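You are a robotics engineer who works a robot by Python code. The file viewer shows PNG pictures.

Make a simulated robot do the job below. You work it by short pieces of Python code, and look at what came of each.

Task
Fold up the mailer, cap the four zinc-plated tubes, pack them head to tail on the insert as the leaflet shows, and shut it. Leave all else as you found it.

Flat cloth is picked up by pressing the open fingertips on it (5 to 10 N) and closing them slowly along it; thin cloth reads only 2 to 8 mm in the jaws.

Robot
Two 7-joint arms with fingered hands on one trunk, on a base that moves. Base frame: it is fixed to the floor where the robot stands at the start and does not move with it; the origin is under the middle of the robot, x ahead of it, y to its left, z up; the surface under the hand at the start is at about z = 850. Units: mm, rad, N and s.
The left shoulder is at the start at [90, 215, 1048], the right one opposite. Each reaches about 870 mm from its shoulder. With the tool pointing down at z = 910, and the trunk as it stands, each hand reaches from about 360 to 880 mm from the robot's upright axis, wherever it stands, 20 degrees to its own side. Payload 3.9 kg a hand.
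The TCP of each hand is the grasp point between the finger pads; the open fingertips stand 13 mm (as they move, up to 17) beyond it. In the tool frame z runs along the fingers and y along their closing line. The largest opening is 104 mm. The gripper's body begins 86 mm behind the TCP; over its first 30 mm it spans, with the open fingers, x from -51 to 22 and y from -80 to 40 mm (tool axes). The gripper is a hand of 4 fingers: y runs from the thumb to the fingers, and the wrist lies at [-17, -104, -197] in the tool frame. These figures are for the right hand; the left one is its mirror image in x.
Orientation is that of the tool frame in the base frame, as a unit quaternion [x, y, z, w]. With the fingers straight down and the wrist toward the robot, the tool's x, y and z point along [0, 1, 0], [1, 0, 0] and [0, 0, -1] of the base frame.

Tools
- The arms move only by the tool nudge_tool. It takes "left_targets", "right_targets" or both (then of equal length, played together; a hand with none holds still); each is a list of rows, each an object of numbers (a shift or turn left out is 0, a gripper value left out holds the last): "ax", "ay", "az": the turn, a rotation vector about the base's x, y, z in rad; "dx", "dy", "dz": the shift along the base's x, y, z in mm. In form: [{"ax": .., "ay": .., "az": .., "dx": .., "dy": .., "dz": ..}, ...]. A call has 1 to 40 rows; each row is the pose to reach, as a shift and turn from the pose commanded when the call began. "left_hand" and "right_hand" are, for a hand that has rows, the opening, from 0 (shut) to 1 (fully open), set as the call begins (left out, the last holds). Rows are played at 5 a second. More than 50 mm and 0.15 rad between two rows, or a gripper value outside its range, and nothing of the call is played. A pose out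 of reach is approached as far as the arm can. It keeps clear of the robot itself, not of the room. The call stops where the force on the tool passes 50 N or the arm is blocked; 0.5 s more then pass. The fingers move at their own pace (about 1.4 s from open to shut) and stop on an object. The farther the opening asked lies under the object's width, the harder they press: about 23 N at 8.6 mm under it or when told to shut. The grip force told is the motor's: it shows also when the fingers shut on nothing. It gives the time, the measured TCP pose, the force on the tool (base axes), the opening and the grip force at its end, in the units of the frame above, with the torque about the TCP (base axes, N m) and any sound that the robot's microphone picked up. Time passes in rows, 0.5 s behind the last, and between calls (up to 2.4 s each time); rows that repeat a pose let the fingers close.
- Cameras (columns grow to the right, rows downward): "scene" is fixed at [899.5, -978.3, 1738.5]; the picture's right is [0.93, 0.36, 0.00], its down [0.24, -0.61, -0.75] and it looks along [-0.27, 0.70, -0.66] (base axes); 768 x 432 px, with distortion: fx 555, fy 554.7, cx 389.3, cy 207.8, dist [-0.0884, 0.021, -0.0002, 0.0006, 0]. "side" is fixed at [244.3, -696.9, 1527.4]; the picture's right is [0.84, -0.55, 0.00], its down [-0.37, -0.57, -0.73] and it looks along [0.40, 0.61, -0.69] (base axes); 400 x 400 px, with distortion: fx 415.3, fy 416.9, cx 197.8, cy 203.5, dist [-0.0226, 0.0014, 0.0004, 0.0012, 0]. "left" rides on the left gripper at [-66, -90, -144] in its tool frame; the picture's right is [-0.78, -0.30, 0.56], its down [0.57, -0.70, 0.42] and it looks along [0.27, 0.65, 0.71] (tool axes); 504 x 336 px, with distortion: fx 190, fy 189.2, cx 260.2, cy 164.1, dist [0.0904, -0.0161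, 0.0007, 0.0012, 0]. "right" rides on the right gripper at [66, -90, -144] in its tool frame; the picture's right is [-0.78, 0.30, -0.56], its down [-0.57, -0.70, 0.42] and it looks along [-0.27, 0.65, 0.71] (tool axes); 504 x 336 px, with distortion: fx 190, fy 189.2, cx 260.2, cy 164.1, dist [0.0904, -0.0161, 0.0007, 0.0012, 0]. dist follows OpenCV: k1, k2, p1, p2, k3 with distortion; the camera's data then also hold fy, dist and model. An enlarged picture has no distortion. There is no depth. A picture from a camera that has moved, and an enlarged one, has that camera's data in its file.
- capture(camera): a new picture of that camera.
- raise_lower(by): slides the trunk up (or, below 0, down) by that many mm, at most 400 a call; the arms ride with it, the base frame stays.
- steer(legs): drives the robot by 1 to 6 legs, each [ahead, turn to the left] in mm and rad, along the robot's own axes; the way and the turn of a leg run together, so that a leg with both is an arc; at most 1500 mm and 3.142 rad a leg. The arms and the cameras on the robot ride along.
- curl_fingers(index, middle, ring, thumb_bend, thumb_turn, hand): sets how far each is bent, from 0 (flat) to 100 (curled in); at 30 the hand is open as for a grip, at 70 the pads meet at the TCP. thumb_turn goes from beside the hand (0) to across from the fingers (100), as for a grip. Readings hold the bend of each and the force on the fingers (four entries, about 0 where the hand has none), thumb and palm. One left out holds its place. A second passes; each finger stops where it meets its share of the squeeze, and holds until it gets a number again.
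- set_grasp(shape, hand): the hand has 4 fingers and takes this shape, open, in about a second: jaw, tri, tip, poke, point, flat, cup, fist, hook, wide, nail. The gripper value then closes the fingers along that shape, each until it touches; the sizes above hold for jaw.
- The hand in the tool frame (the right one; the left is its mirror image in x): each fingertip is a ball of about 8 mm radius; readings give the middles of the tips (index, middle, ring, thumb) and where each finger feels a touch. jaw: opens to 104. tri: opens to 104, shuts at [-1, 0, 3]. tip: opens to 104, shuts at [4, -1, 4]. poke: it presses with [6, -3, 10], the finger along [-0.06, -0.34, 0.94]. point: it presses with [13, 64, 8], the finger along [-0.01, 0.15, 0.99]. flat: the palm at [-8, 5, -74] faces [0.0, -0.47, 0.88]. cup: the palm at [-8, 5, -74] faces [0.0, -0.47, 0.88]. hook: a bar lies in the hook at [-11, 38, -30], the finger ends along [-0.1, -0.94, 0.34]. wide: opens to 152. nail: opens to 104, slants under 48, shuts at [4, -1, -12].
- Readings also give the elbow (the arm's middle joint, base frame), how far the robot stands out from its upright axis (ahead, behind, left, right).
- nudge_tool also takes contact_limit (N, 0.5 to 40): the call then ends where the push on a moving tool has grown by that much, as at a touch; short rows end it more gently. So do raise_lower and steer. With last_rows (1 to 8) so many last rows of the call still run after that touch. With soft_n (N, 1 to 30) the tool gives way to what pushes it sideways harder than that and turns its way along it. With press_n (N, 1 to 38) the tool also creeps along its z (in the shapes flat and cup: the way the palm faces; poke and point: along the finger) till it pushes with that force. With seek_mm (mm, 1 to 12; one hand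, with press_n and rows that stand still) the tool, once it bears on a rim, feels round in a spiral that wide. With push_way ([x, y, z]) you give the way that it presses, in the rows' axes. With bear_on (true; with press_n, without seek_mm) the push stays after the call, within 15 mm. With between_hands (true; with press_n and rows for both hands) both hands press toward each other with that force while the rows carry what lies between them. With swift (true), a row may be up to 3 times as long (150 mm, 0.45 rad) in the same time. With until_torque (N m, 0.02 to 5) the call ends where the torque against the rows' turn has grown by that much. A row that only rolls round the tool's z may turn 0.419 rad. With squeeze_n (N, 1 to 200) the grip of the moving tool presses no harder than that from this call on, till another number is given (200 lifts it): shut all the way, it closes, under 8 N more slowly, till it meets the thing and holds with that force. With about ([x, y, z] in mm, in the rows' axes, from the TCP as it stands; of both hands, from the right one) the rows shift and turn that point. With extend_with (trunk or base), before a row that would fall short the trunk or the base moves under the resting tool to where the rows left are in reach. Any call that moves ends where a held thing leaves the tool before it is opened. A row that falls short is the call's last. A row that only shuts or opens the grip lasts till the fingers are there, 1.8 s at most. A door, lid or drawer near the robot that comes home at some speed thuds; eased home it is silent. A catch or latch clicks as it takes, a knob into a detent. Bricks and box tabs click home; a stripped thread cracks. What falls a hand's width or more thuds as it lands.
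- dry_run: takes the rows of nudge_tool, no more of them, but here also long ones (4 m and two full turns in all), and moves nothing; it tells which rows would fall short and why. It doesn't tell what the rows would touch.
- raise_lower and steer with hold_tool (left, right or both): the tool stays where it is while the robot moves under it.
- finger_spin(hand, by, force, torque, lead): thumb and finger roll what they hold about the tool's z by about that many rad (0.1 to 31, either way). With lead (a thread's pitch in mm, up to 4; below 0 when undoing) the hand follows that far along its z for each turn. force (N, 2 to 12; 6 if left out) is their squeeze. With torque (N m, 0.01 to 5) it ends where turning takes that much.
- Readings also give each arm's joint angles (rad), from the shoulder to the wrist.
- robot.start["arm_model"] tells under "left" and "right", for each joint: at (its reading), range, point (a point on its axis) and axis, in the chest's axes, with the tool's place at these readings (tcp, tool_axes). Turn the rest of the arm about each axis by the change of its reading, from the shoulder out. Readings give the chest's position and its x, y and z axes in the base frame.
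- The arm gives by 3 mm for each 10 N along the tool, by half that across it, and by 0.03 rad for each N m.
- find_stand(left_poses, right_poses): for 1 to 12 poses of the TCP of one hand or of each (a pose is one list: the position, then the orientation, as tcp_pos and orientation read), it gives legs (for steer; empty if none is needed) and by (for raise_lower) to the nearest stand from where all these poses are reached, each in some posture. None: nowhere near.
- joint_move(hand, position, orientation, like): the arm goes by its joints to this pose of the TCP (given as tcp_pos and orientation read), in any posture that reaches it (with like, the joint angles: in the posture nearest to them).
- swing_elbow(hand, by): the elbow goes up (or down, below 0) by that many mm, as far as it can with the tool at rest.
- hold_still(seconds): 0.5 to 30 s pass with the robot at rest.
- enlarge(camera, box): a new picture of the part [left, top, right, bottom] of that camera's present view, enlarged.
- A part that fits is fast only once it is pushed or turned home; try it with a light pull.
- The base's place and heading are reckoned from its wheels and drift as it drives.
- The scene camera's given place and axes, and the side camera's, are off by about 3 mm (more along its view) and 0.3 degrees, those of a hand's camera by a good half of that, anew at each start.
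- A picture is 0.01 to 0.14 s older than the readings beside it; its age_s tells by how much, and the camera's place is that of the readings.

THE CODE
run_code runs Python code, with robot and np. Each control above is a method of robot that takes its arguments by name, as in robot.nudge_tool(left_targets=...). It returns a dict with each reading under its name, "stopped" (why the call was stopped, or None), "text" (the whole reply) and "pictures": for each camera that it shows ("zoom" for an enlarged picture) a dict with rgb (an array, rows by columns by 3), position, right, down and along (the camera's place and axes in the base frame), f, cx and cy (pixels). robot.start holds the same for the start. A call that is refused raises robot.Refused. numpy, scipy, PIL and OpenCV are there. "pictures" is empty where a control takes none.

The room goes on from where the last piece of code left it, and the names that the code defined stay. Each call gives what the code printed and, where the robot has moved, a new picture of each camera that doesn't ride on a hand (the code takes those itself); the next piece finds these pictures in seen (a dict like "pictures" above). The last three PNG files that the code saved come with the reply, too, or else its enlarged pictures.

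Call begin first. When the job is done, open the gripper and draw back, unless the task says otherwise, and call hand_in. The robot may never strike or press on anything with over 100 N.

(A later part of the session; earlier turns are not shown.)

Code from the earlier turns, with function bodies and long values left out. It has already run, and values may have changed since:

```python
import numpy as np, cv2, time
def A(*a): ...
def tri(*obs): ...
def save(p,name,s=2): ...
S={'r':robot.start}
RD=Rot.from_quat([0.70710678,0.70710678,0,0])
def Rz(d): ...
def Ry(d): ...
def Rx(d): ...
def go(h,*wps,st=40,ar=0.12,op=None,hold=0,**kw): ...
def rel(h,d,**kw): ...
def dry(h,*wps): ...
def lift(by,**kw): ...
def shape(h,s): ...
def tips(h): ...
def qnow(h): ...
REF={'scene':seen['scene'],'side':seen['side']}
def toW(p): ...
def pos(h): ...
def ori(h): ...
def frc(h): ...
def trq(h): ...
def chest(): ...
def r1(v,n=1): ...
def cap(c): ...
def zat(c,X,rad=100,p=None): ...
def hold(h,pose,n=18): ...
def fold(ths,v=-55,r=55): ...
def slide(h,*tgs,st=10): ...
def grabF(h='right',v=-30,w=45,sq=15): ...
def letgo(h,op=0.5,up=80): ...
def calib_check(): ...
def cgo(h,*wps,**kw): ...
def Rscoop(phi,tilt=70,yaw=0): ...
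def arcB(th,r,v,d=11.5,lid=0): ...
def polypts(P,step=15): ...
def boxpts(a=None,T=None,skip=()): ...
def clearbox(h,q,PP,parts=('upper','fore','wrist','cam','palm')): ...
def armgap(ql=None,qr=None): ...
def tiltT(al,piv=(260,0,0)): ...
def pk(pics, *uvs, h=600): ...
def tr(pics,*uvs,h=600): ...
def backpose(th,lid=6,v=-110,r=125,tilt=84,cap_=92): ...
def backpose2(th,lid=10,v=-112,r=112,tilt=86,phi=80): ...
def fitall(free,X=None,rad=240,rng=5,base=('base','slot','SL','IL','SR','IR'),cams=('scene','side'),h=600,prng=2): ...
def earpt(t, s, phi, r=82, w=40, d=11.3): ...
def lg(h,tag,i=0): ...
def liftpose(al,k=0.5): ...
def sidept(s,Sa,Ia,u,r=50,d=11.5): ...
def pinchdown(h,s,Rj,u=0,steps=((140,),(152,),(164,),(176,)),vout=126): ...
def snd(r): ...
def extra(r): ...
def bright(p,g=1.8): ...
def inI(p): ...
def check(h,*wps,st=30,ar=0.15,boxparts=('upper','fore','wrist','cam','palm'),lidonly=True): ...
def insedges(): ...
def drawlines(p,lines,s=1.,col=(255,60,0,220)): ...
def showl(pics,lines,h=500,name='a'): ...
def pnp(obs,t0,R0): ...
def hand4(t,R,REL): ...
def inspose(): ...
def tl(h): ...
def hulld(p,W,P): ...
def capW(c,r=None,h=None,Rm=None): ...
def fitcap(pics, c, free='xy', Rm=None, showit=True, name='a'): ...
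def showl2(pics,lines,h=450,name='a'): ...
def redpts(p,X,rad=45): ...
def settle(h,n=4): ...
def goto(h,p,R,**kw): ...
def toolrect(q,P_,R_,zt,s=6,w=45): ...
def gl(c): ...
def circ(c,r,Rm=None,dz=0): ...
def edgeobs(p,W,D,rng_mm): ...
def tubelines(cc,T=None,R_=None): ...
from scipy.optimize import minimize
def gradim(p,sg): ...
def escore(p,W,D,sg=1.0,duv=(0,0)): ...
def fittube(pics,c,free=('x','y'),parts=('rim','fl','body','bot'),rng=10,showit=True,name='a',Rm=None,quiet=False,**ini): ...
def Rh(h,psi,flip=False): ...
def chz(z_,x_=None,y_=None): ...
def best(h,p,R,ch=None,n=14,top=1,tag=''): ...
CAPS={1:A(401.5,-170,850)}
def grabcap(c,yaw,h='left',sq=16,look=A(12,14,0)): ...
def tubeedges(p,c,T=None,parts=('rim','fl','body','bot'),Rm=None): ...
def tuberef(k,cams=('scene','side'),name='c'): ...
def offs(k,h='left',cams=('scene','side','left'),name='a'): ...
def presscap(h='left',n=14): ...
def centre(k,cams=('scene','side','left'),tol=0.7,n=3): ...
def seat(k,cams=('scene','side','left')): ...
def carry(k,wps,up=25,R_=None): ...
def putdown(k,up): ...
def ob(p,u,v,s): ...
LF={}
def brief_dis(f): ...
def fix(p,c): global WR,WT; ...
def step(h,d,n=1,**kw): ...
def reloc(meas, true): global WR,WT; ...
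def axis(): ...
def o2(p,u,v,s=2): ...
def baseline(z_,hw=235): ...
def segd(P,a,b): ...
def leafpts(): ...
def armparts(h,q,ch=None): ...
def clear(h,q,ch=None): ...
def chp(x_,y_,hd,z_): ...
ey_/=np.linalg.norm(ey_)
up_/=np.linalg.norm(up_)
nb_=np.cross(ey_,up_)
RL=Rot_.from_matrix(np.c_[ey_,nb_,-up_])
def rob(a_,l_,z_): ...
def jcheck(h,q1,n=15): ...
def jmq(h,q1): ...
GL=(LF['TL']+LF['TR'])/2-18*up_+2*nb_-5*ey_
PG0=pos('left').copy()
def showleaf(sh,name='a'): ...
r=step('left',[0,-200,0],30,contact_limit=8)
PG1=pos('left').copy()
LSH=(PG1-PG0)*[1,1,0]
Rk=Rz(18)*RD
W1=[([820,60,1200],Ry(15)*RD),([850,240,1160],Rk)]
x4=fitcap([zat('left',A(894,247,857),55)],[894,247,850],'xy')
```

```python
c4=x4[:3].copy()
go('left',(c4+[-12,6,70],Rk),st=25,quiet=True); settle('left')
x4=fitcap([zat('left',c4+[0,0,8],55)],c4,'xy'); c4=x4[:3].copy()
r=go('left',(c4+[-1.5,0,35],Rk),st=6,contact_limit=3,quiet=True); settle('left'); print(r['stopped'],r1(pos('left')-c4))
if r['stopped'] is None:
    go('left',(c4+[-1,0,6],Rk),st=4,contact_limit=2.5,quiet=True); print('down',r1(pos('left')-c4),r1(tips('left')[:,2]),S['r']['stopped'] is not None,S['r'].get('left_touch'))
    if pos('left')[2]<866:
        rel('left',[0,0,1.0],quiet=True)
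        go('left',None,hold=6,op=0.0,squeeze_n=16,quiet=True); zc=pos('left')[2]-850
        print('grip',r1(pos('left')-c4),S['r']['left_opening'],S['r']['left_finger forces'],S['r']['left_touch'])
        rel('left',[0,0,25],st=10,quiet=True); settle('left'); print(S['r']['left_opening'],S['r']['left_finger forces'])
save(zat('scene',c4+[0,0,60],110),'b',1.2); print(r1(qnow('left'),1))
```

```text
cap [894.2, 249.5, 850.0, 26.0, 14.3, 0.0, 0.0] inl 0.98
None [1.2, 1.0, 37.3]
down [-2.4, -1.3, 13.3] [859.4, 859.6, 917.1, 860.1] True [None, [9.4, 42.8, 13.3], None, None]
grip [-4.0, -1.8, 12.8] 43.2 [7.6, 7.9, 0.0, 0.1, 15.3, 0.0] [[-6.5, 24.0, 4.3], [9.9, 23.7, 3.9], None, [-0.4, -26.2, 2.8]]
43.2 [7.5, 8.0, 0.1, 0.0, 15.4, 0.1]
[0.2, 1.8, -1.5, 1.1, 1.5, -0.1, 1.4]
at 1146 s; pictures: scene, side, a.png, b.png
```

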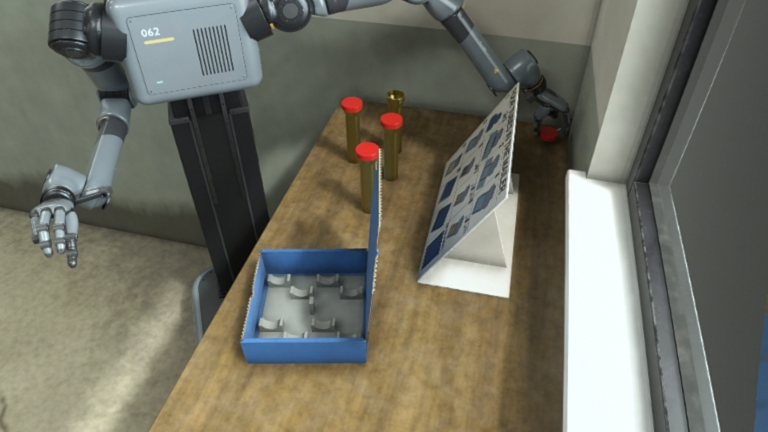

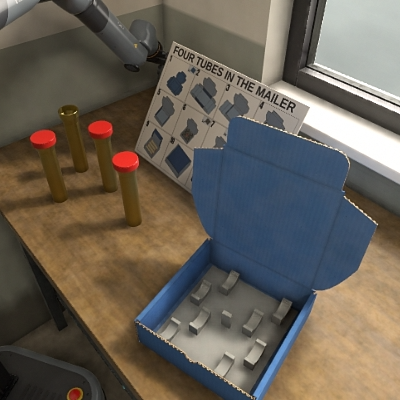

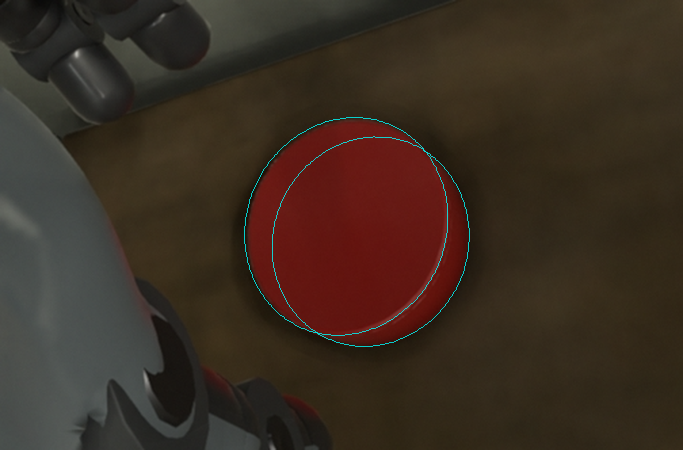

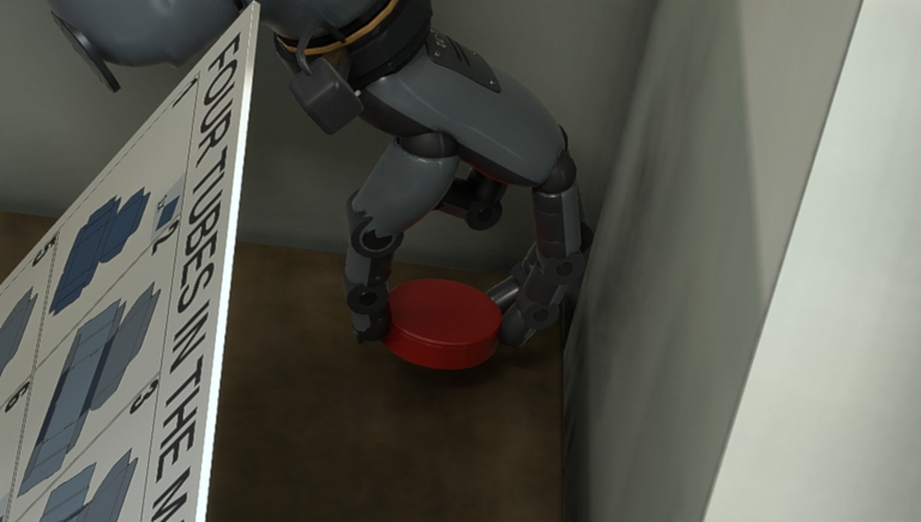

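```python
cgo('left',([860,245,960],Rk),([800,235,1000],Rk),st=25,quiet=True)
lift(130)
for zc2 in (1400,1560):
    for yw in (-60,-30,0,30): best('left',[486,114,1035],Rz(yw)*RD,chz(zc2),tag=f'D z{zc2} {yw}',top=2)
print(r1(qnow('left'),1))
```

```text
check left ok (23, 'palm-back') box (1000000000.0, '') jm 0.25 q [0.5, 2.3, -1.9, 1.7, 0.7, -0.1, 2.1]
t 1150.2 stopped: None
  left p [804.8, 234.5, 1130.2] y [0.95, 0.31, 0.0] z [-0.0, 0.0, -1.0] F [-0.4, 0.9, -1.1] op 42.9 g 16.0 ff [7.4, 8.1, 0.1, 0.1, 15.1, 0.0]
  right p [5.5, -557.8, 1134.7] y [0.27, -0.41, 0.87] z [0.47, -0.73, -0.5] F [0.0, 0.3, -0.1] op 72.2 g 0.1 ff [0.1, 0.0, 0.0, 0.1, 0.1, 0.1]
   left_touch : [[-8.0, 23.8, 4.2], [9.7, 23.9, 4.4], None, [-0.4, -25.9, 2.4]]
   stops so far : 1
[34.7, -36.6, 1400.4]
D z1400 -60 left m 0.11 (44, 'palm-tubeD') q [1.2, 0.7, 2.4, 2.1, -0.9, -1.9, -2.8] elbow [531.0, -99.0, 1349.0]
D z1400 -60 left m 0.05 (44, 'palm-tubeD') q [-0.2, 2.3, -1.5, 2.1, -1.8, -0.9, -3.0] elbow [472.0, 137.0, 1565.0]
D z1400 -30 left m 0.05 (44, 'palm-tubeD') q [-1.1, 2.4, -0.9, 2.3, -1.1, -1.2, -2.8] elbow [513.0, 51.0, 1530.0]
D z1400 -30 left m 0.05 (44, 'palm-tubeD') q [2.2, 1.5, 2.1, 2.2, -1.2, -1.1, -3.0] elbow [517.0, 88.0, 1542.0]
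D z1400 0 left m 0.1 (44, 'palm-tubeD') q [1.7, 1.2, 2.4, 2.4, -0.7, -1.3, -2.5] elbow [546.0, -19.0, 1495.0]
D z1400 0 left m 0.05 (44, 'palm-tubeD') q [1.4, 0.7, 2.5, 2.5, -0.5, -1.5, -2.1] elbow [523.0, -132.0, 1405.0]
D z1400 30 left none
D z1560 -60 left m 0.4 (44, 'palm-tubeD') q [2.5, 2.2, 2.1, 1.9, 1.7, 0.7, -0.5] elbow [474.0, 203.0, 1583.0]
D z1560 -60 left m 0.12 (44, 'palm-tubeD') q [-1.0, 0.1, 0.5, 2.0, 1.2, -0.8, -1.0] elbow [137.0, 243.0, 1395.0]
D z1560 -30 left m 0.13 (44, 'palm-tubeD') q [-0.9, -0.3, 0.5, 2.1, 0.7, -0.8, -0.6] elbow [79.0, 151.0, 1362.0]
D z1560 -30 left m 0.11 (44, 'palm-tubeD') q [-1.0, -0.1, 0.4, 2.1, 0.7, -0.6, -0.4] elbow [89.0, 198.0, 1386.0]
D z1560 0 left m 0.16 (35, 'upper-wall') q [-1.0, 1.4, -0.6, 2.0, -0.6, -0.9, 2.7] elbow [416.0, 275.0, 1542.0]
D z1560 0 left m 0.1 (44, 'palm-tubeD') q [2.2, 2.4, 2.5, 1.9, -0.8, -0.9, 2.8] elbow [415.0, 250.0, 1553.0]
D z1560 30 left m 0.19 (44, 'palm-tubeD') q [-1.0, -0.2, 0.2, 2.0, -0.6, -0.9, 1.4] elbow [81.0, 161.0, 1366.0]
D z1560 30 left m 0.14 (44, 'palm-tubeD') q [-1.0, -0.0, 0.1, 2.0, -0.5, -0.9, 1.5] elbow [101.0, 201.0, 1379.0]
[0.5, 2.3, -1.8, 1.7, 0.7, -0.1, 2.1]
at 1150 s; pictures: scene, side
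```

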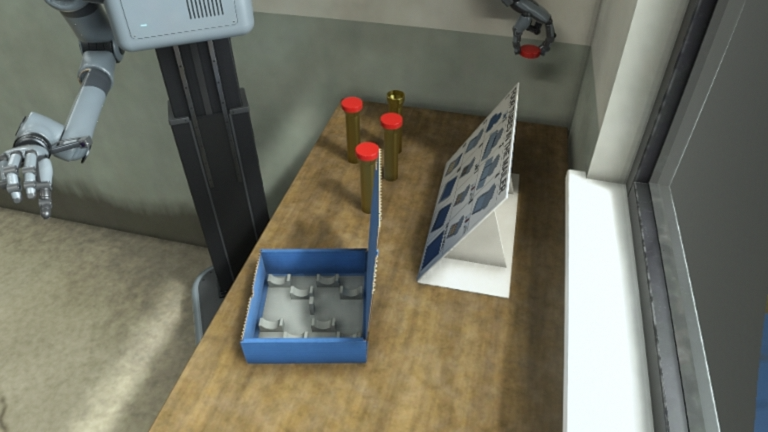

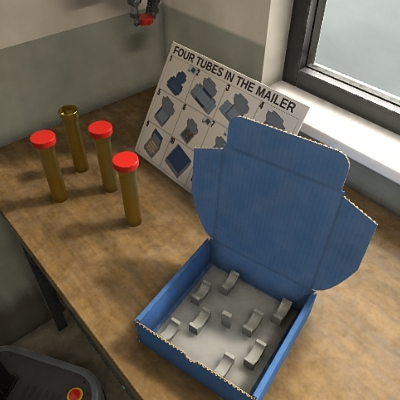

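```python
for tgt in ((470,262),(520,268),(560,268)):
    for yw in (10,30):
        W1=[([700,250,1000],Rz(18)*RD),([tgt[0]+60,tgt[1],930],Rz(yw)*RD),([tgt[0],tgt[1],862],Rz(yw)*RD)]
        print(tgt,yw); check('left',*W1); dry('left',*W1)
```

```text
(470, 262) 10
check left IK FAIL (0, 'cam-tubeD') box (1000000000.0, '') jm 0.05 q [0.6, 1.8, -2.5, 2.1, -0.3, -0.9, 3.0]
left hand would fall short: row 1, 2, 3 (row 1: joint 3, 7 at its end (1 is at the shoulder); short by 30.0 mm and 0.0 rad; another posture of the arm reaches the last pose; with extend_with the robot looks for a place from which the rows are in reach)
left fingertips at the last pose, as now bent (base frame): [[458.0, 309.0, 860.0], [453.0, 328.0, 860.0], [414.0, 336.0, 927.0], [398.0, 299.0, 861.0]]
(470, 262) 30
check left IK FAIL (-1, 'cam-tubeD') box (1000000000.0, '') jm 0.05 q [0.7, 1.9, -2.5, 2.1, 0.0, -0.8, 3.0]
left hand would fall short: row 1, 2, 3 (row 1: joint 3, 7 at its end (1 is at the shoulder); short by 30.0 mm and 0.0 rad; another posture of the arm reaches the last pose; with extend_with the robot looks for a place from which the rows are in reach)
left fingertips at the last pose, as now bent (base frame): [[457.0, 319.0, 860.0], [445.0, 335.0, 860.0], [406.0, 330.0, 927.0], [403.0, 289.0, 861.0]]
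(520, 268) 10
check left IK FAIL (-13, 'cam-tubeD') box (1000000000.0, '') jm 0.05 q [0.7, 1.8, -2.5, 2.0, -0.3, -0.8, 3.0]
left hand would fall short: row 1, 2, 3 (row 1: joint 3, 7 at its end (1 is at the shoulder); short by 30.0 mm and 0.0 rad; another posture of the arm reaches the last pose; with extend_with the robot looks for a place from which the rows are in reach)
left fingertips at the last pose, as now bent (base frame): [[507.0, 321.0, 860.0], [501.0, 340.0, 860.0], [463.0, 348.0, 927.0], [446.0, 312.0, 861.0]]
(520, 268) 30
check left IK FAIL (10, 'cam-tubeD') box (1000000000.0, '') jm 0.05 q [0.8, 1.9, -2.5, 2.0, 0.1, -0.7, 3.0]
left hand would fall short: row 1, 2, 3 (row 1: joint 3, 7 at its end (1 is at the shoulder); short by 30.0 mm and 0.0 rad; another posture of the arm reaches the last pose; with extend_with the robot looks for a place from which the rows are in reach)
left fingertips at the last pose, as now bent (base frame): [[506.0, 331.0, 860.0], [493.0, 347.0, 860.0], [455.0, 342.0, 927.0], [452.0, 302.0, 861.0]]
(560, 268) 10
check left IK FAIL (-10, 'cam-tubeD') box (1000000000.0, '') jm 0.05 q [0.7, 1.8, -2.5, 1.9, -0.2, -0.7, 3.0]
left hand would fall short: row 1, 2, 3 (row 1: joint 3, 7 at its end (1 is at the shoulder); short by 30.0 mm and 0.0 rad; another posture of the arm reaches the last pose; with extend_with the robot looks for a place from which the rows are in reach)
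left fingertips at the last pose, as now bent (base frame): [[547.0, 326.0, 860.0], [541.0, 345.0, 860.0], [503.0, 353.0, 927.0], [486.0, 317.0, 861.0]]
(560, 268) 30
check left IK FAIL (34, 'cam-tubeD') box (1000000000.0, '') jm 0.05 q [0.8, 1.9, -2.5, 1.9, 0.1, -0.6, 3.0]
left hand would fall short: row 1, 2, 3 (row 1: joint 3, 7 at its end (1 is at the shoulder); short by 30.0 mm and 0.0 rad; another posture of the arm reaches the last pose; with extend_with the robot looks for a place from which the rows are in reach)
left fingertips at the last pose, as now bent (base frame): [[545.0, 336.0, 860.0], [533.0, 352.0, 860.0], [495.0, 347.0, 927.0], [491.0, 307.0, 861.0]]
at 1150 s; pictures: scene, side
```

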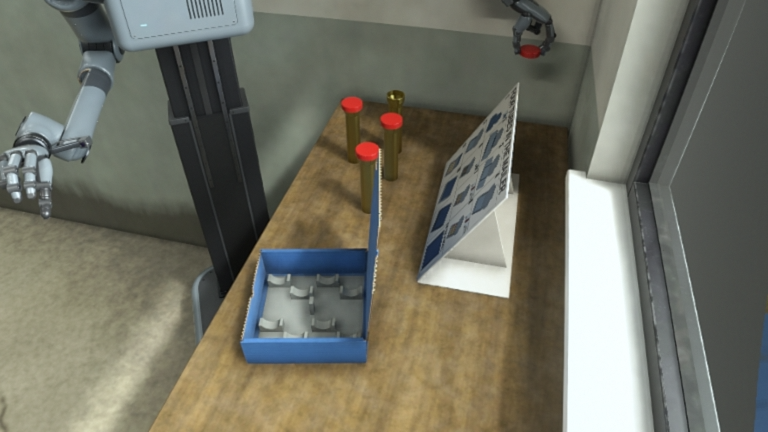

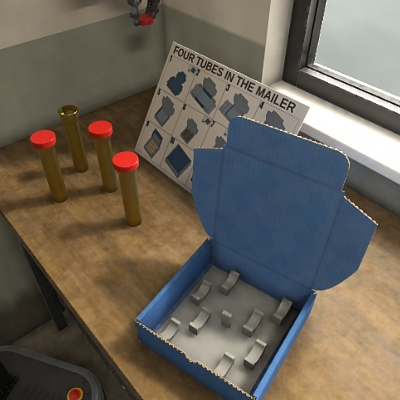

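```python
lift(150)
for tgt,yw in (((390,-215),-60),((400,-215),-85),((390,-215),-35)):
    W1=[([760,50,1230],Rz(-15)*RD),([600,-120,1130],Rz(-45)*RD),([tgt[0]+20,tgt[1],1080],Rz(yw)*RD),([tgt[0],tgt[1],1000],Rz(yw)*RD),([tgt[0],tgt[1],862],Rz(yw)*RD)]
    print(tgt,yw); check('left',*W1); dry('left',*W1)
```

```text
t 1151.8 stopped: None
  left p [804.2, 233.5, 1216.2] y [0.95, 0.31, 0.0] z [-0.0, 0.0, -1.0] F [-0.4, 1.0, -0.3] op 42.8 g 16.3 ff [7.4, 8.5, 0.0, 0.0, 15.5, 0.0]
  right p [3.9, -557.8, 1218.5] y [0.27, -0.41, 0.87] z [0.47, -0.73, -0.5] F [0.2, 0.6, 0.2] op 72.2 g 0.0 ff [0.1, 0.1, 0.0, 0.0, 0.0, 0.1]
   left_touch : [[-7.0, 24.3, 4.3], [10.1, 24.2, 4.5], None, [0.9, -26.4, 3.7]]
   right hand out of reach, approached as far as the arm can : row 1
   stops so far : 1
[35.3, -38.0, 1486.1]
(390, -215) -60
check left ok (40, 'wrist-tubeC') box (75, 'palm-DL') jm 0.1 q [0.7, 0.9, -2.1, 1.6, -0.5, -0.9, 2.5]
every row is in reach
left fingertips at the last pose, as now bent (base frame): [[419.0, -202.0, 858.0], [435.0, -190.0, 858.0], [431.0, -152.0, 926.0], [391.0, -147.0, 859.0]]
(400, -215) -85
check left ok (3, 'wrist-tubeC') box (69, 'palm-DL') jm 0.17 q [0.7, 1.0, -2.0, 1.5, -1.0, -0.5, 2.4]
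every row is in reach
left fingertips at the last pose, as now bent (base frame): [[416.0, -203.0, 858.0], [436.0, -198.0, 858.0], [447.0, -162.0, 926.0], [413.0, -141.0, 859.0]]
(390, -215) -35
check left ok (45, 'palm-tubeC') box (78, 'palm-DL') jm 0.05 q [0.9, 0.7, -2.3, 1.7, -0.1, -1.2, 2.8]
every row is in reach
left fingertips at the last pose, as now bent (base frame): [[431.0, -195.0, 858.0], [440.0, -177.0, 858.0], [420.0, -145.0, 926.0], [381.0, -158.0, 859.0]]
at 1152 s; pictures: scene, side
```

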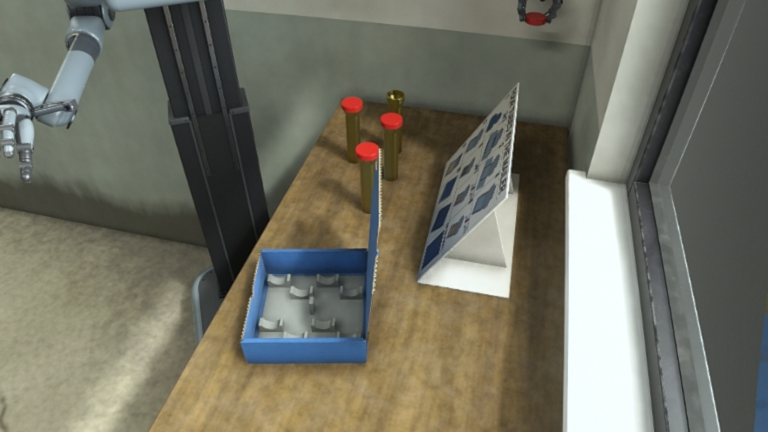

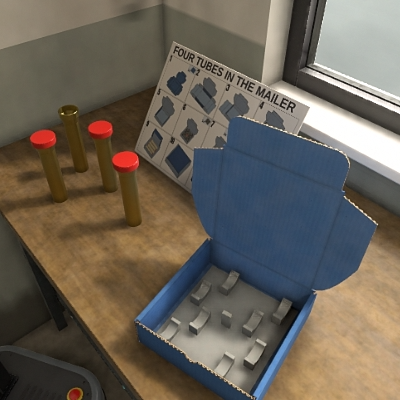

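```python
Rk=Rz(-60)*RD; tgt=(378,-215)
W1=[([760,50,1230],Rz(-15)*RD),([600,-120,1140],Rz(-45)*RD),([tgt[0]+20,tgt[1],1085],Rk),([tgt[0],tgt[1],1000],Rk)]
dry('left',*W1,([tgt[0],tgt[1],858],Rk)); cgo('left',*W1,st=30,quiet=True); print(r1(qnow('left'),1),r1(toW(S['r']['left_elbow'])))
cgo('left',([tgt[0],tgt[1],885],Rk),st=25,quiet=True); settle('left')
r=go('left',([tgt[0],tgt[1],857],Rk),st=4,contact_limit=2.5,quiet=True); print(r['stopped'] is not None,r1(pos('left')))
if r['stopped'] and pos('left')[2]<867:
    CAPS[4]=np.r_[pos('left')[:2],850]
    go('left',None,hold=4,op=0.7,quiet=True)
    cgo('left',([tgt[0],tgt[1],1000],Rk),([tgt[0]+20,tgt[1],1085],Rk),st=30,quiet=True)
```

```text
every row is in reach
left fingertips at the last pose, as now bent (base frame): [[408.0, -204.0, 854.0], [424.0, -191.0, 854.0], [419.0, -154.0, 922.0], [379.0, -149.0, 855.0]]
check left ok (74, 'palm-tubeC') box (83, 'palm-DL') jm 0.06 q [0.9, 1.2, -2.2, 2.2, -0.4, -1.0, 2.2]
[0.8, 1.2, -2.1, 2.2, -0.4, -1.0, 2.2] [550.0, 27.4, 1428.3]
check left ok (51, 'wrist-tubeC') box (101, 'palm-DL') jm 0.44 q [0.7, 1.0, -2.1, 1.7, -0.5, -0.9, 2.4]
True [376.5, -216.3, 863.0]
check left ok (53, 'wrist-tubeC') box (99, 'palm-DL') jm 0.07 q [1.0, 1.5, -2.1, 2.4, -0.3, -1.0, 2.0]
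at 1167 s; pictures: scene, side
```

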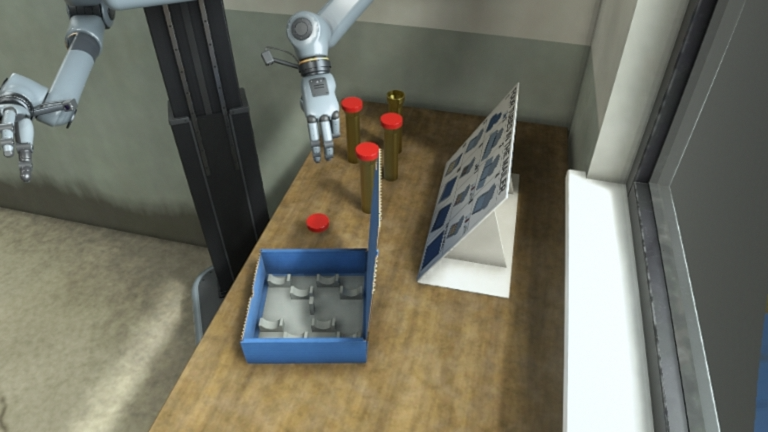

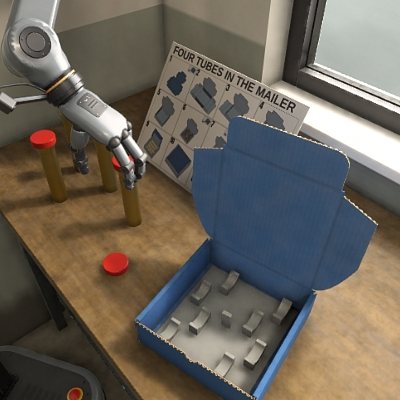

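```python
shape('left','jaw')
W1=[([560,-130,1160],Rz(-45)*RD),([740,-110,1240],Rz(-15)*Ry(12)*RD),(PG1+75*up_,RL)]
check('left',*W1,(PG1,RL),(PG0,RL)); dry('left',*W1,(PG1,RL),(PG0,RL),(PG0+75*up_,RL))
LL=[np.array([LF['TL'],LF['TR'],LF['BR'],LF['BL'],LF['TL']])]
ims=[]
for cm,box in (('scene',(400,20,580,240)),('side',(60,0,260,200))):
    p_=REF[cm]; p_=fix(p_['raw']|{'rgb':p_['rgb']},cm) if False else p_
    im=drawlines(p_,LL,4,col=(0,255,255,200)); ims.append(im[box[1]*4:box[1]*4+800,box[0]*4:box[2]*4])
save(np.hstack(ims),'a',1)
```

```text
jaw [[-12.1, 58.0, 2.8], [10.1, 59.2, 3.5], [33.7, 50.8, 2.3], [-0.1, -59.8, 0.8]] [31.0, 30.0, 36.0, 35.0, 97.0]
check left ok (23, 'palm-leaflet') box (89, 'palm-DL') jm 0.05 q [0.9, 1.8, -1.9, 1.4, 2.2, -0.6, 0.4]
every row is in reach
left fingertips at the last pose, as now bent (base frame): [[841.0, 196.0, 1132.0], [839.0, 218.0, 1130.0], [832.0, 241.0, 1135.0], [738.0, 197.0, 1192.0]]
at 1168 s; pictures: scene, side, a.png
```

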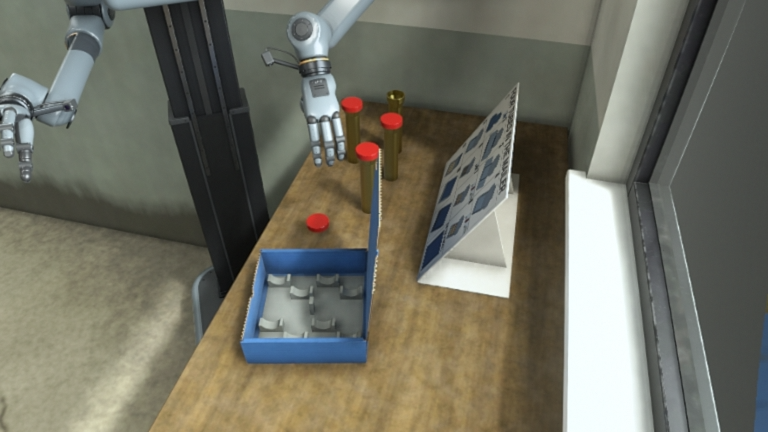

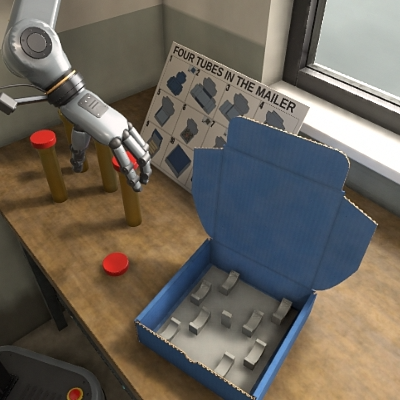

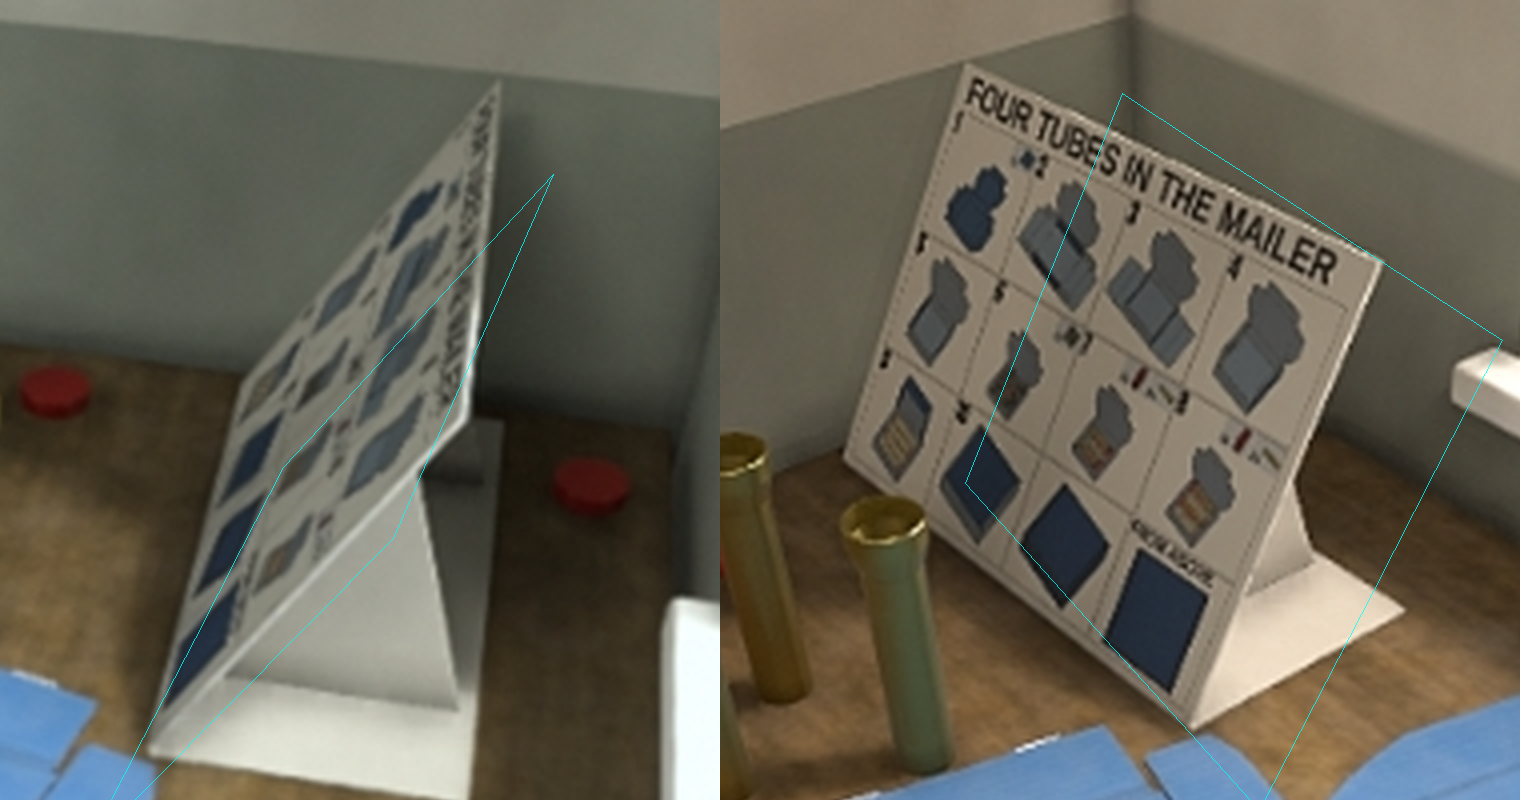

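```python
RS,RD_=fix(REF['scene'],'scene'),fix(REF['side'],'side'); LF0={}
for nm,a_,b_ in (('TL',(500,82),(965,62)),('TR',(466,420),(1384,263)),('BR',(148,747),(1190,728))):
    x_,e_=tri((RS,(400+(a_[0]+.5)/4-.5,20+(a_[1]+.5)/4-.5)),(RD_,(60+(b_[0]-720+.5)/4-.5,(b_[1]+.5)/4-.5))); LF0[nm]=x_; print(nm,r1(x_),e_,r1(x_-LF[nm]))
go('left',*W1,op=0.55,st=30,quiet=True); print(S['r']['stopped'],r1(qnow('left'),1))
cgo('left',(PG1+40*up_,RL),st=20,quiet=True); settle('left'); print(r1(pos('left')-(PG1+40*up_)))
LL=[np.array([LF['TL'],LF['TR'],LF['BR'],LF['BL'],LF['TL']])+LSH]
showl2([zat('left',pos('left'),110),zat('scene',pos('left'),100),zat('side',pos('left'),100)],LL+[circ(t_,8,Rx(60)) for t_ in tips('left')],name='a')
```

```text
TL [787.5, 327.2, 1112.1] [1.8, 1.8] [0.4, 2.2, -1.1]
TR [790.2, -93.1, 1113.1] [0.2, 0.2] [9.9, 0.2, -1.3]
BR [638.1, -93.5, 854.8] [1.2, 1.2] [5.9, -6.6, 4.0]
None [1.1, 1.6, -1.6, 1.3, 1.8, -1.0, 0.9]
check left ok (57, 'palm-back') box (265, 'cam-T') jm 0.98 q [1.0, 1.6, -1.6, 1.3, 1.8, -0.9, 1.0]
[-3.0, 0.7, 0.6]
at 1174 s; pictures: scene, side, a.png
```

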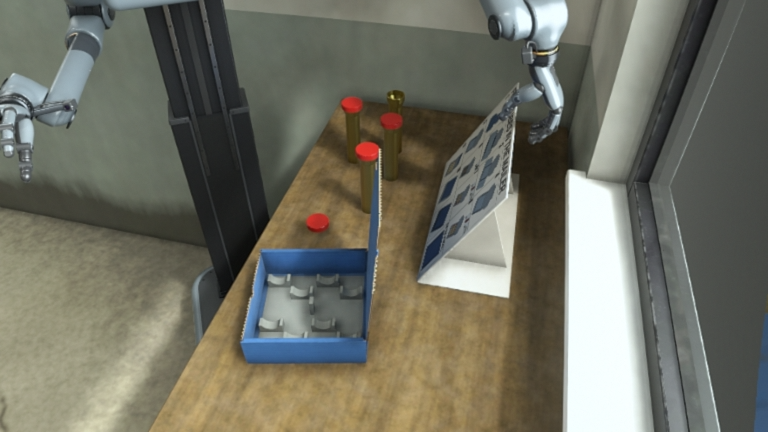

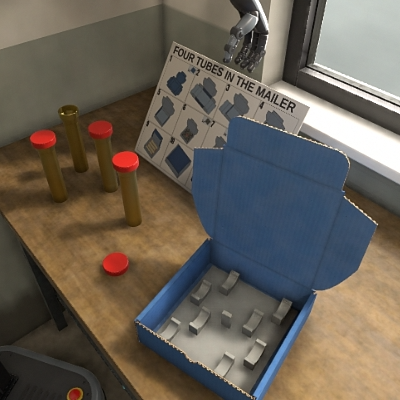

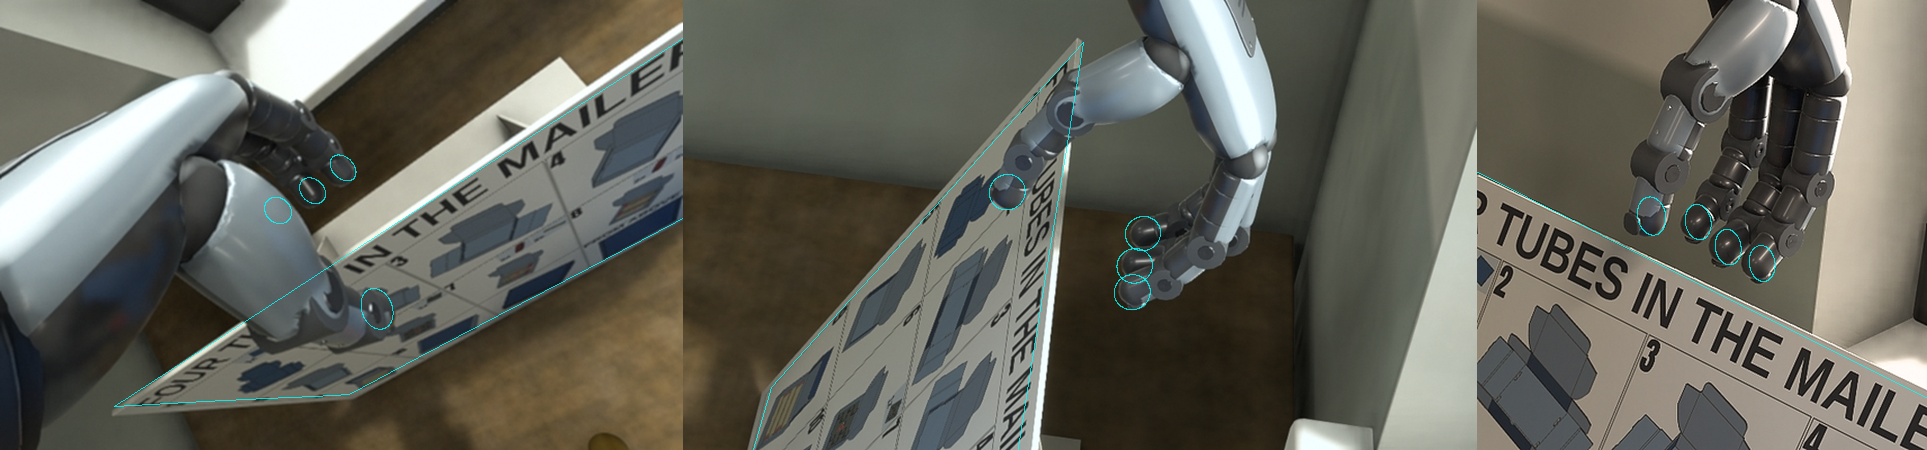

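```python
cgo('left',(PG1+[0,0,-1.5],RL),st=10,quiet=True); settle('left')
go('left',None,hold=7,op=0.0,squeeze_n=15,quiet=True); print(S['r']['left_finger forces'],r1(frc('left')),r1(pos('left')-PG1))
Pa=pos('left').copy()
r=step('left',[4,240,0.5],36,contact_limit=8); print(r['stopped'],r1(pos('left')-Pa),r1(frc('left')),S['r']['left_finger forces'],extra(r))
Pb=pos('left').copy(); LSH=A(0,0,0)
go('left',None,hold=5,op=0.5,quiet=True)
cgo('left',(Pb+75*up_,RL),st=15,quiet=True); settle('left')
LF['TL'],LF['TR']=LF0['TL'],LF0['TR']; LF['BR']=A(640,-91,851); LF['BL']=A(638,330,851)
showleaf(LSH)
```

```text
check left ok (25, 'palm-leaflet') box (237, 'cam-T') jm 0.95 q [1.0, 1.6, -1.6, 1.4, 1.7, -0.8, 1.0]
[9.5, 3.8, 2.7, 0.0, 15.0, 0.1] [0.3, -0.9, 1.0] [-1.6, -1.2, -3.1]
None [4.6, 243.2, 1.6] [-0.1, 0.6, -2.2] [12.2, 3.0, 0.7, 0.1, 14.9, 0.0] {'stops so far': 1}
check left ok (47, 'palm-back') box (1000000000.0, '') jm 0.66 q [0.7, 1.9, -1.6, 1.2, 2.2, -0.9, 0.3]
at 1197 s; pictures: scene, side, a.png
```

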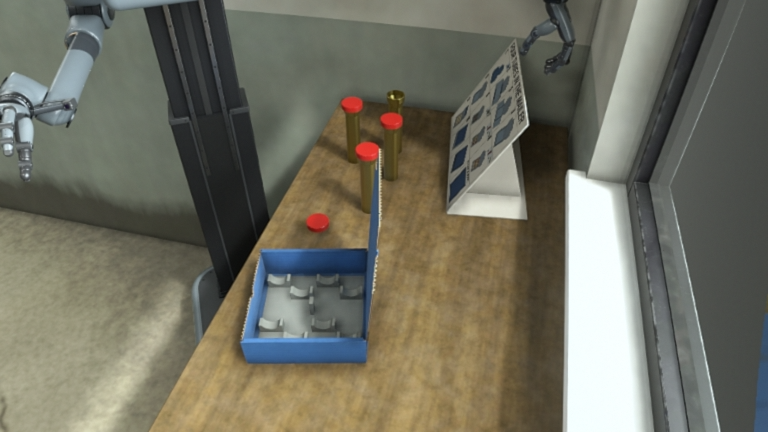

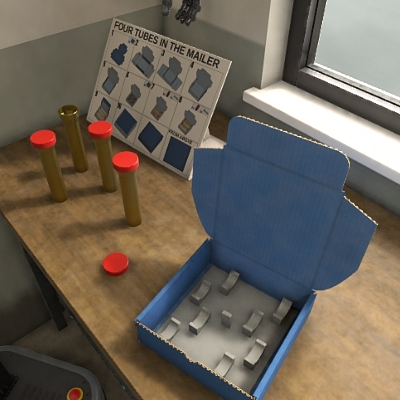

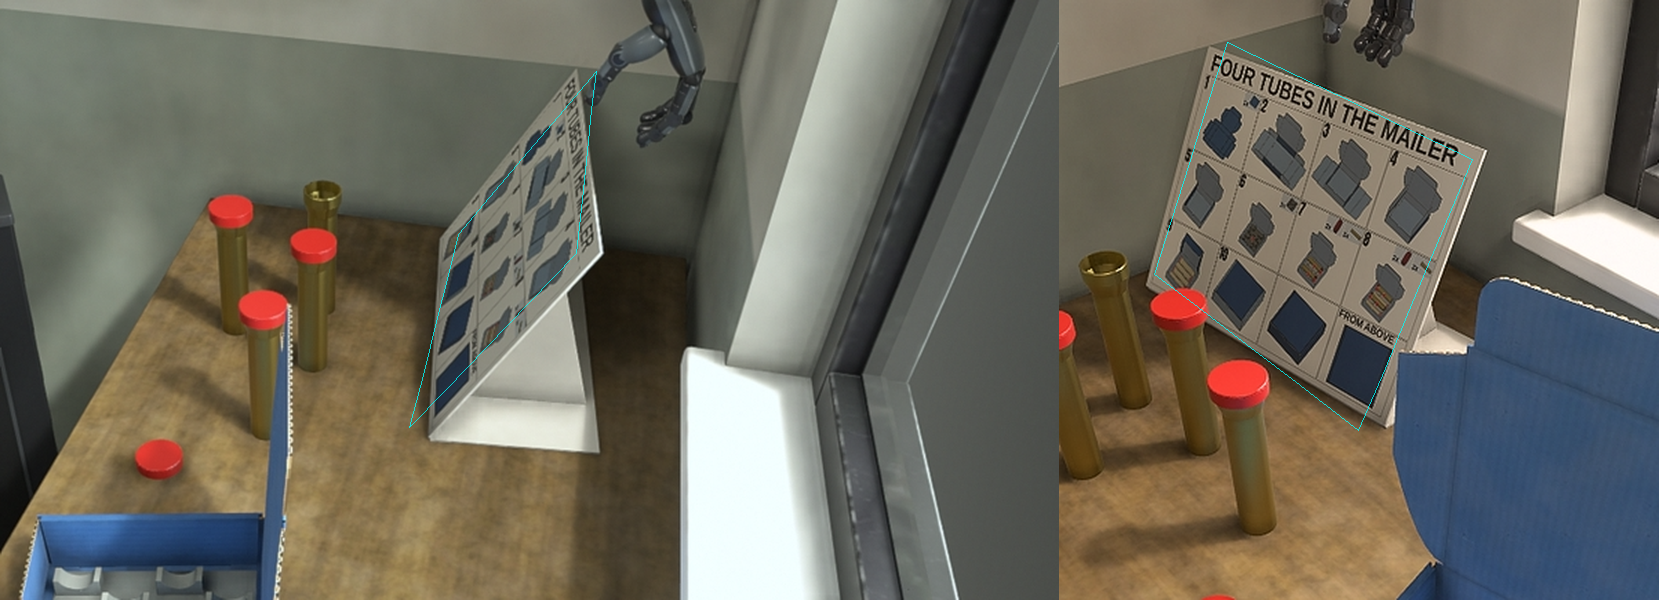

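```python
def leafedges(c,yaw):
    M=(LF['TL']+LF['TR'])/2; C=[Rz(yaw).apply(LF[k]-M)+M+[c[0],c[1],0] for k in ('TL','TR','BR','BL')]; P=[];D=[]
    for i in range(4):
        a_,b_=C[i],C[(i+1)%4]; P.append(np.linspace(a_,b_,22)[1:-1]); D.append(np.tile((b_-a_)/np.linalg.norm(b_-a_),(20,1)))
    return np.vstack(P),np.vstack(D),np.array(C+[C[0]])
def fitleaf(v0,name='a'):
    ps_=[zat('scene',A(740,100,960),290),zat('side',A(740,100,970),290)]
    f=lambda v,sg:-np.mean([escore(p,*leafedges(v[:2],v[2]/3.6)[:2],sg) for p in ps_])
    v0=A(v0[0],v0[1],v0[2]*3.6); g=np.arange(-9,9.1,1.5)
    v=min((f(v0+[i,j,k],2.),tuple(v0+[i,j,k])) for i in g for j in g for k in g)[1]; v=np.array(v)
    v=minimize(f,v,args=(1.2,),method='Nelder-Mead',options=dict(initial_simplex=np.vstack([v,v+np.eye(3)]))).x; v[2]/=3.6
    print('leaflet off',r1(v)); showl2(ps_,[leafedges(v[:2],v[2])[2]],h=500,name=name); return v
v_=fitleaf([2,0,6.5],name='b')
M_=(LF['TL']+LF['TR'])/2; Ry_=Rz(v_[2]+1.3); G2=M_+[v_[0],v_[1],0]+Ry_.apply(-18*up_+2*nb_-5*ey_)
cgo('left',(G2+50*up_,Ry_*RL),(G2,Ry_*RL),st=10,quiet=True); settle('left')
go('left',None,hold=7,op=0.0,squeeze_n=30,quiet=True); print(S['r']['left_finger forces'],r1(frc('left')),r1(pos('left')-G2))
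Pa=pos('left').copy(); Ra=ori('left')
go('left',(Pa+[0,0,3],Ra),quiet=True)
go('left',(Pa+[-v_[0],-v_[1],3],Rz(-v_[2]-0.5)*Ra),ar=0.015,quiet=True); print(S['r']['left_finger forces'],r1(frc('left')),r1(trq('left'),2))
go('left',(Pa+[-v_[0],-v_[1],0],Rz(-v_[2]-0.5)*Ra),quiet=True)
v2=fitleaf([0,0,1.5])
```

```text
leaflet off [-1.0, 5.3, 6.4]
check left ok (24, 'palm-leaflet') box (1000000000.0, '') jm 0.67 q [0.6, 1.8, -1.6, 1.4, 2.2, -0.6, 0.5]
[12.7, 2.8, 4.5, 0.0, 21.9, 0.0] [-0.8, -1.3, 1.1] [1.9, 0.9, -2.6]
[15.8, 2.0, 3.0, 0.0, 20.0, 0.0] [0.3, 0.1, -2.0] [-0.04, -0.01, 0.05]
leaflet off [1.4, -3.3, 3.8]
at 1207 s; pictures: scene, side, b.png, a.png
```

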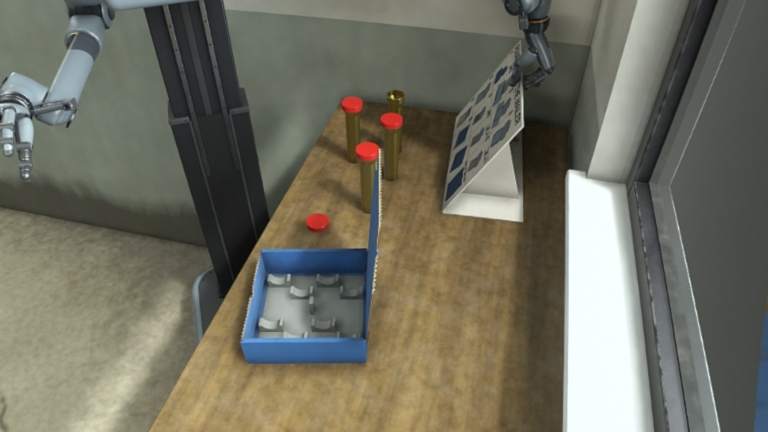

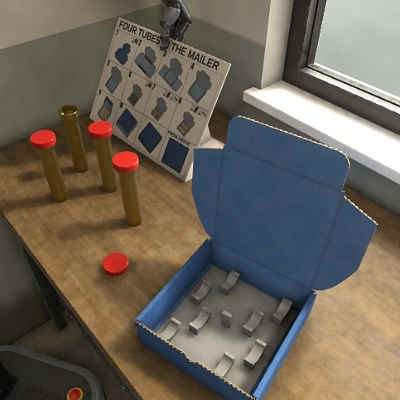

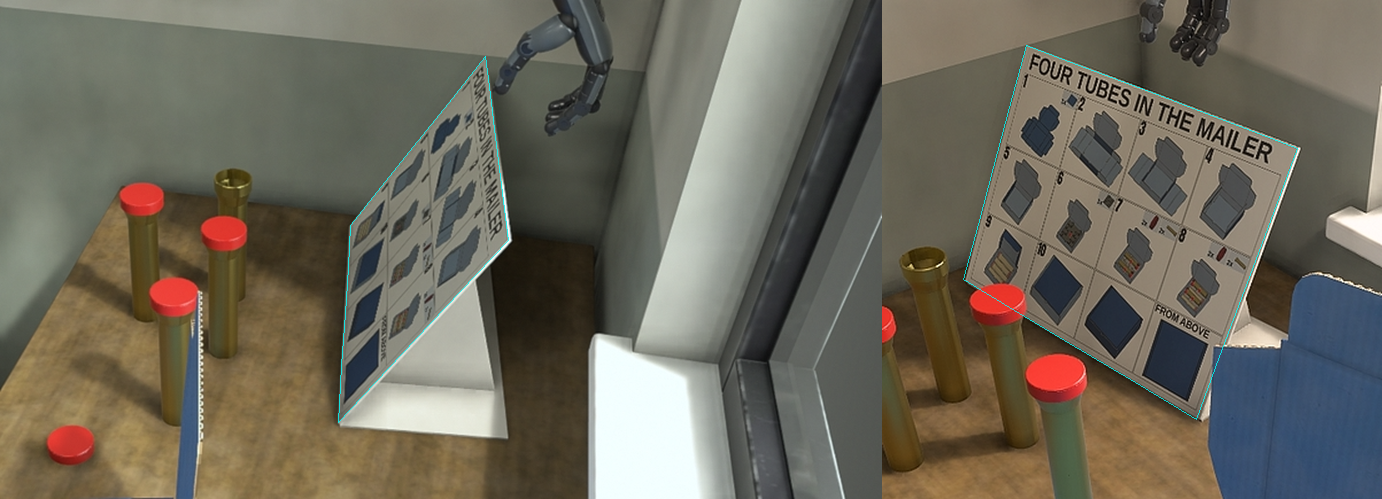

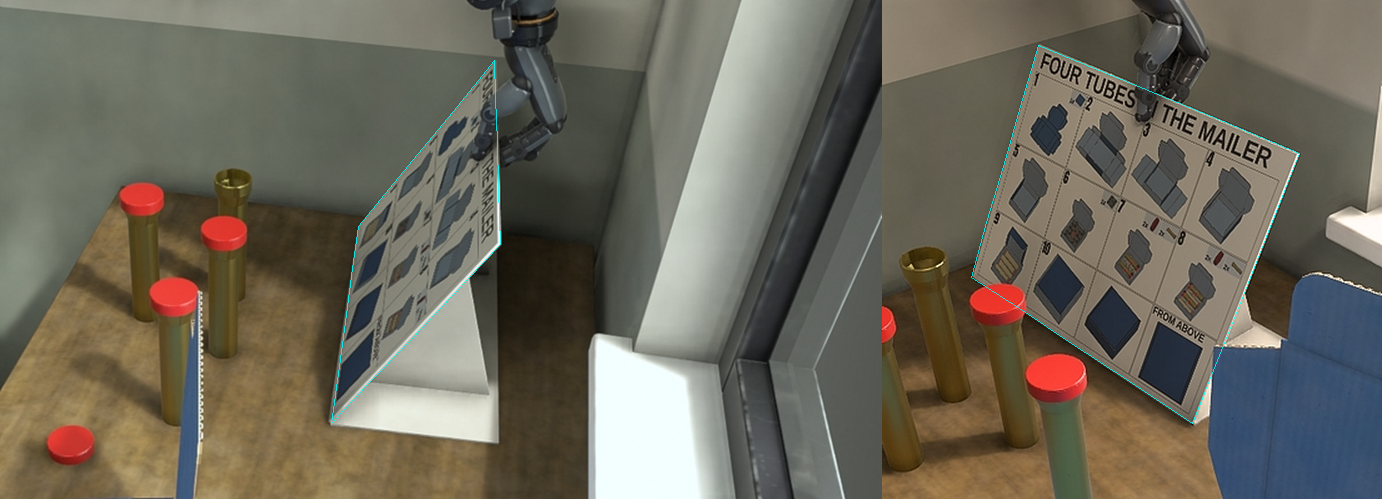

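```python
Pa=pos('left').copy(); Ra=ori('left')
go('left',(Pa+[0,0,3],Ra),quiet=True)
go('left',(Pa+[-1,2,3],Rz(-4.2)*Ra),ar=0.012,quiet=True); print(S['r']['left_finger forces'],r1(frc('left')),r1(trq('left'),2))
go('left',(Pa+[-1,2,-0.5],Rz(-4.2)*Ra),quiet=True)
go('left',None,hold=5,op=0.5,quiet=True)
Pb=pos('left').copy(); cgo('left',(Pb+75*up_,RL),st=15,quiet=True); settle('left')
v2=fitleaf([0,0,0])
```

```text
[16.0, 1.5, 2.3, 0.0, 19.0, 0.1] [-0.8, -0.8, -1.9] [-0.04, -0.02, 0.12]
check left ok (48, 'palm-leaflet') box (1000000000.0, '') jm 0.67 q [0.7, 1.9, -1.5, 1.2, 2.2, -0.8, 0.3]
leaflet off [-1.2, -2.4, 2.6]
at 1216 s; pictures: scene, side, a.png
```

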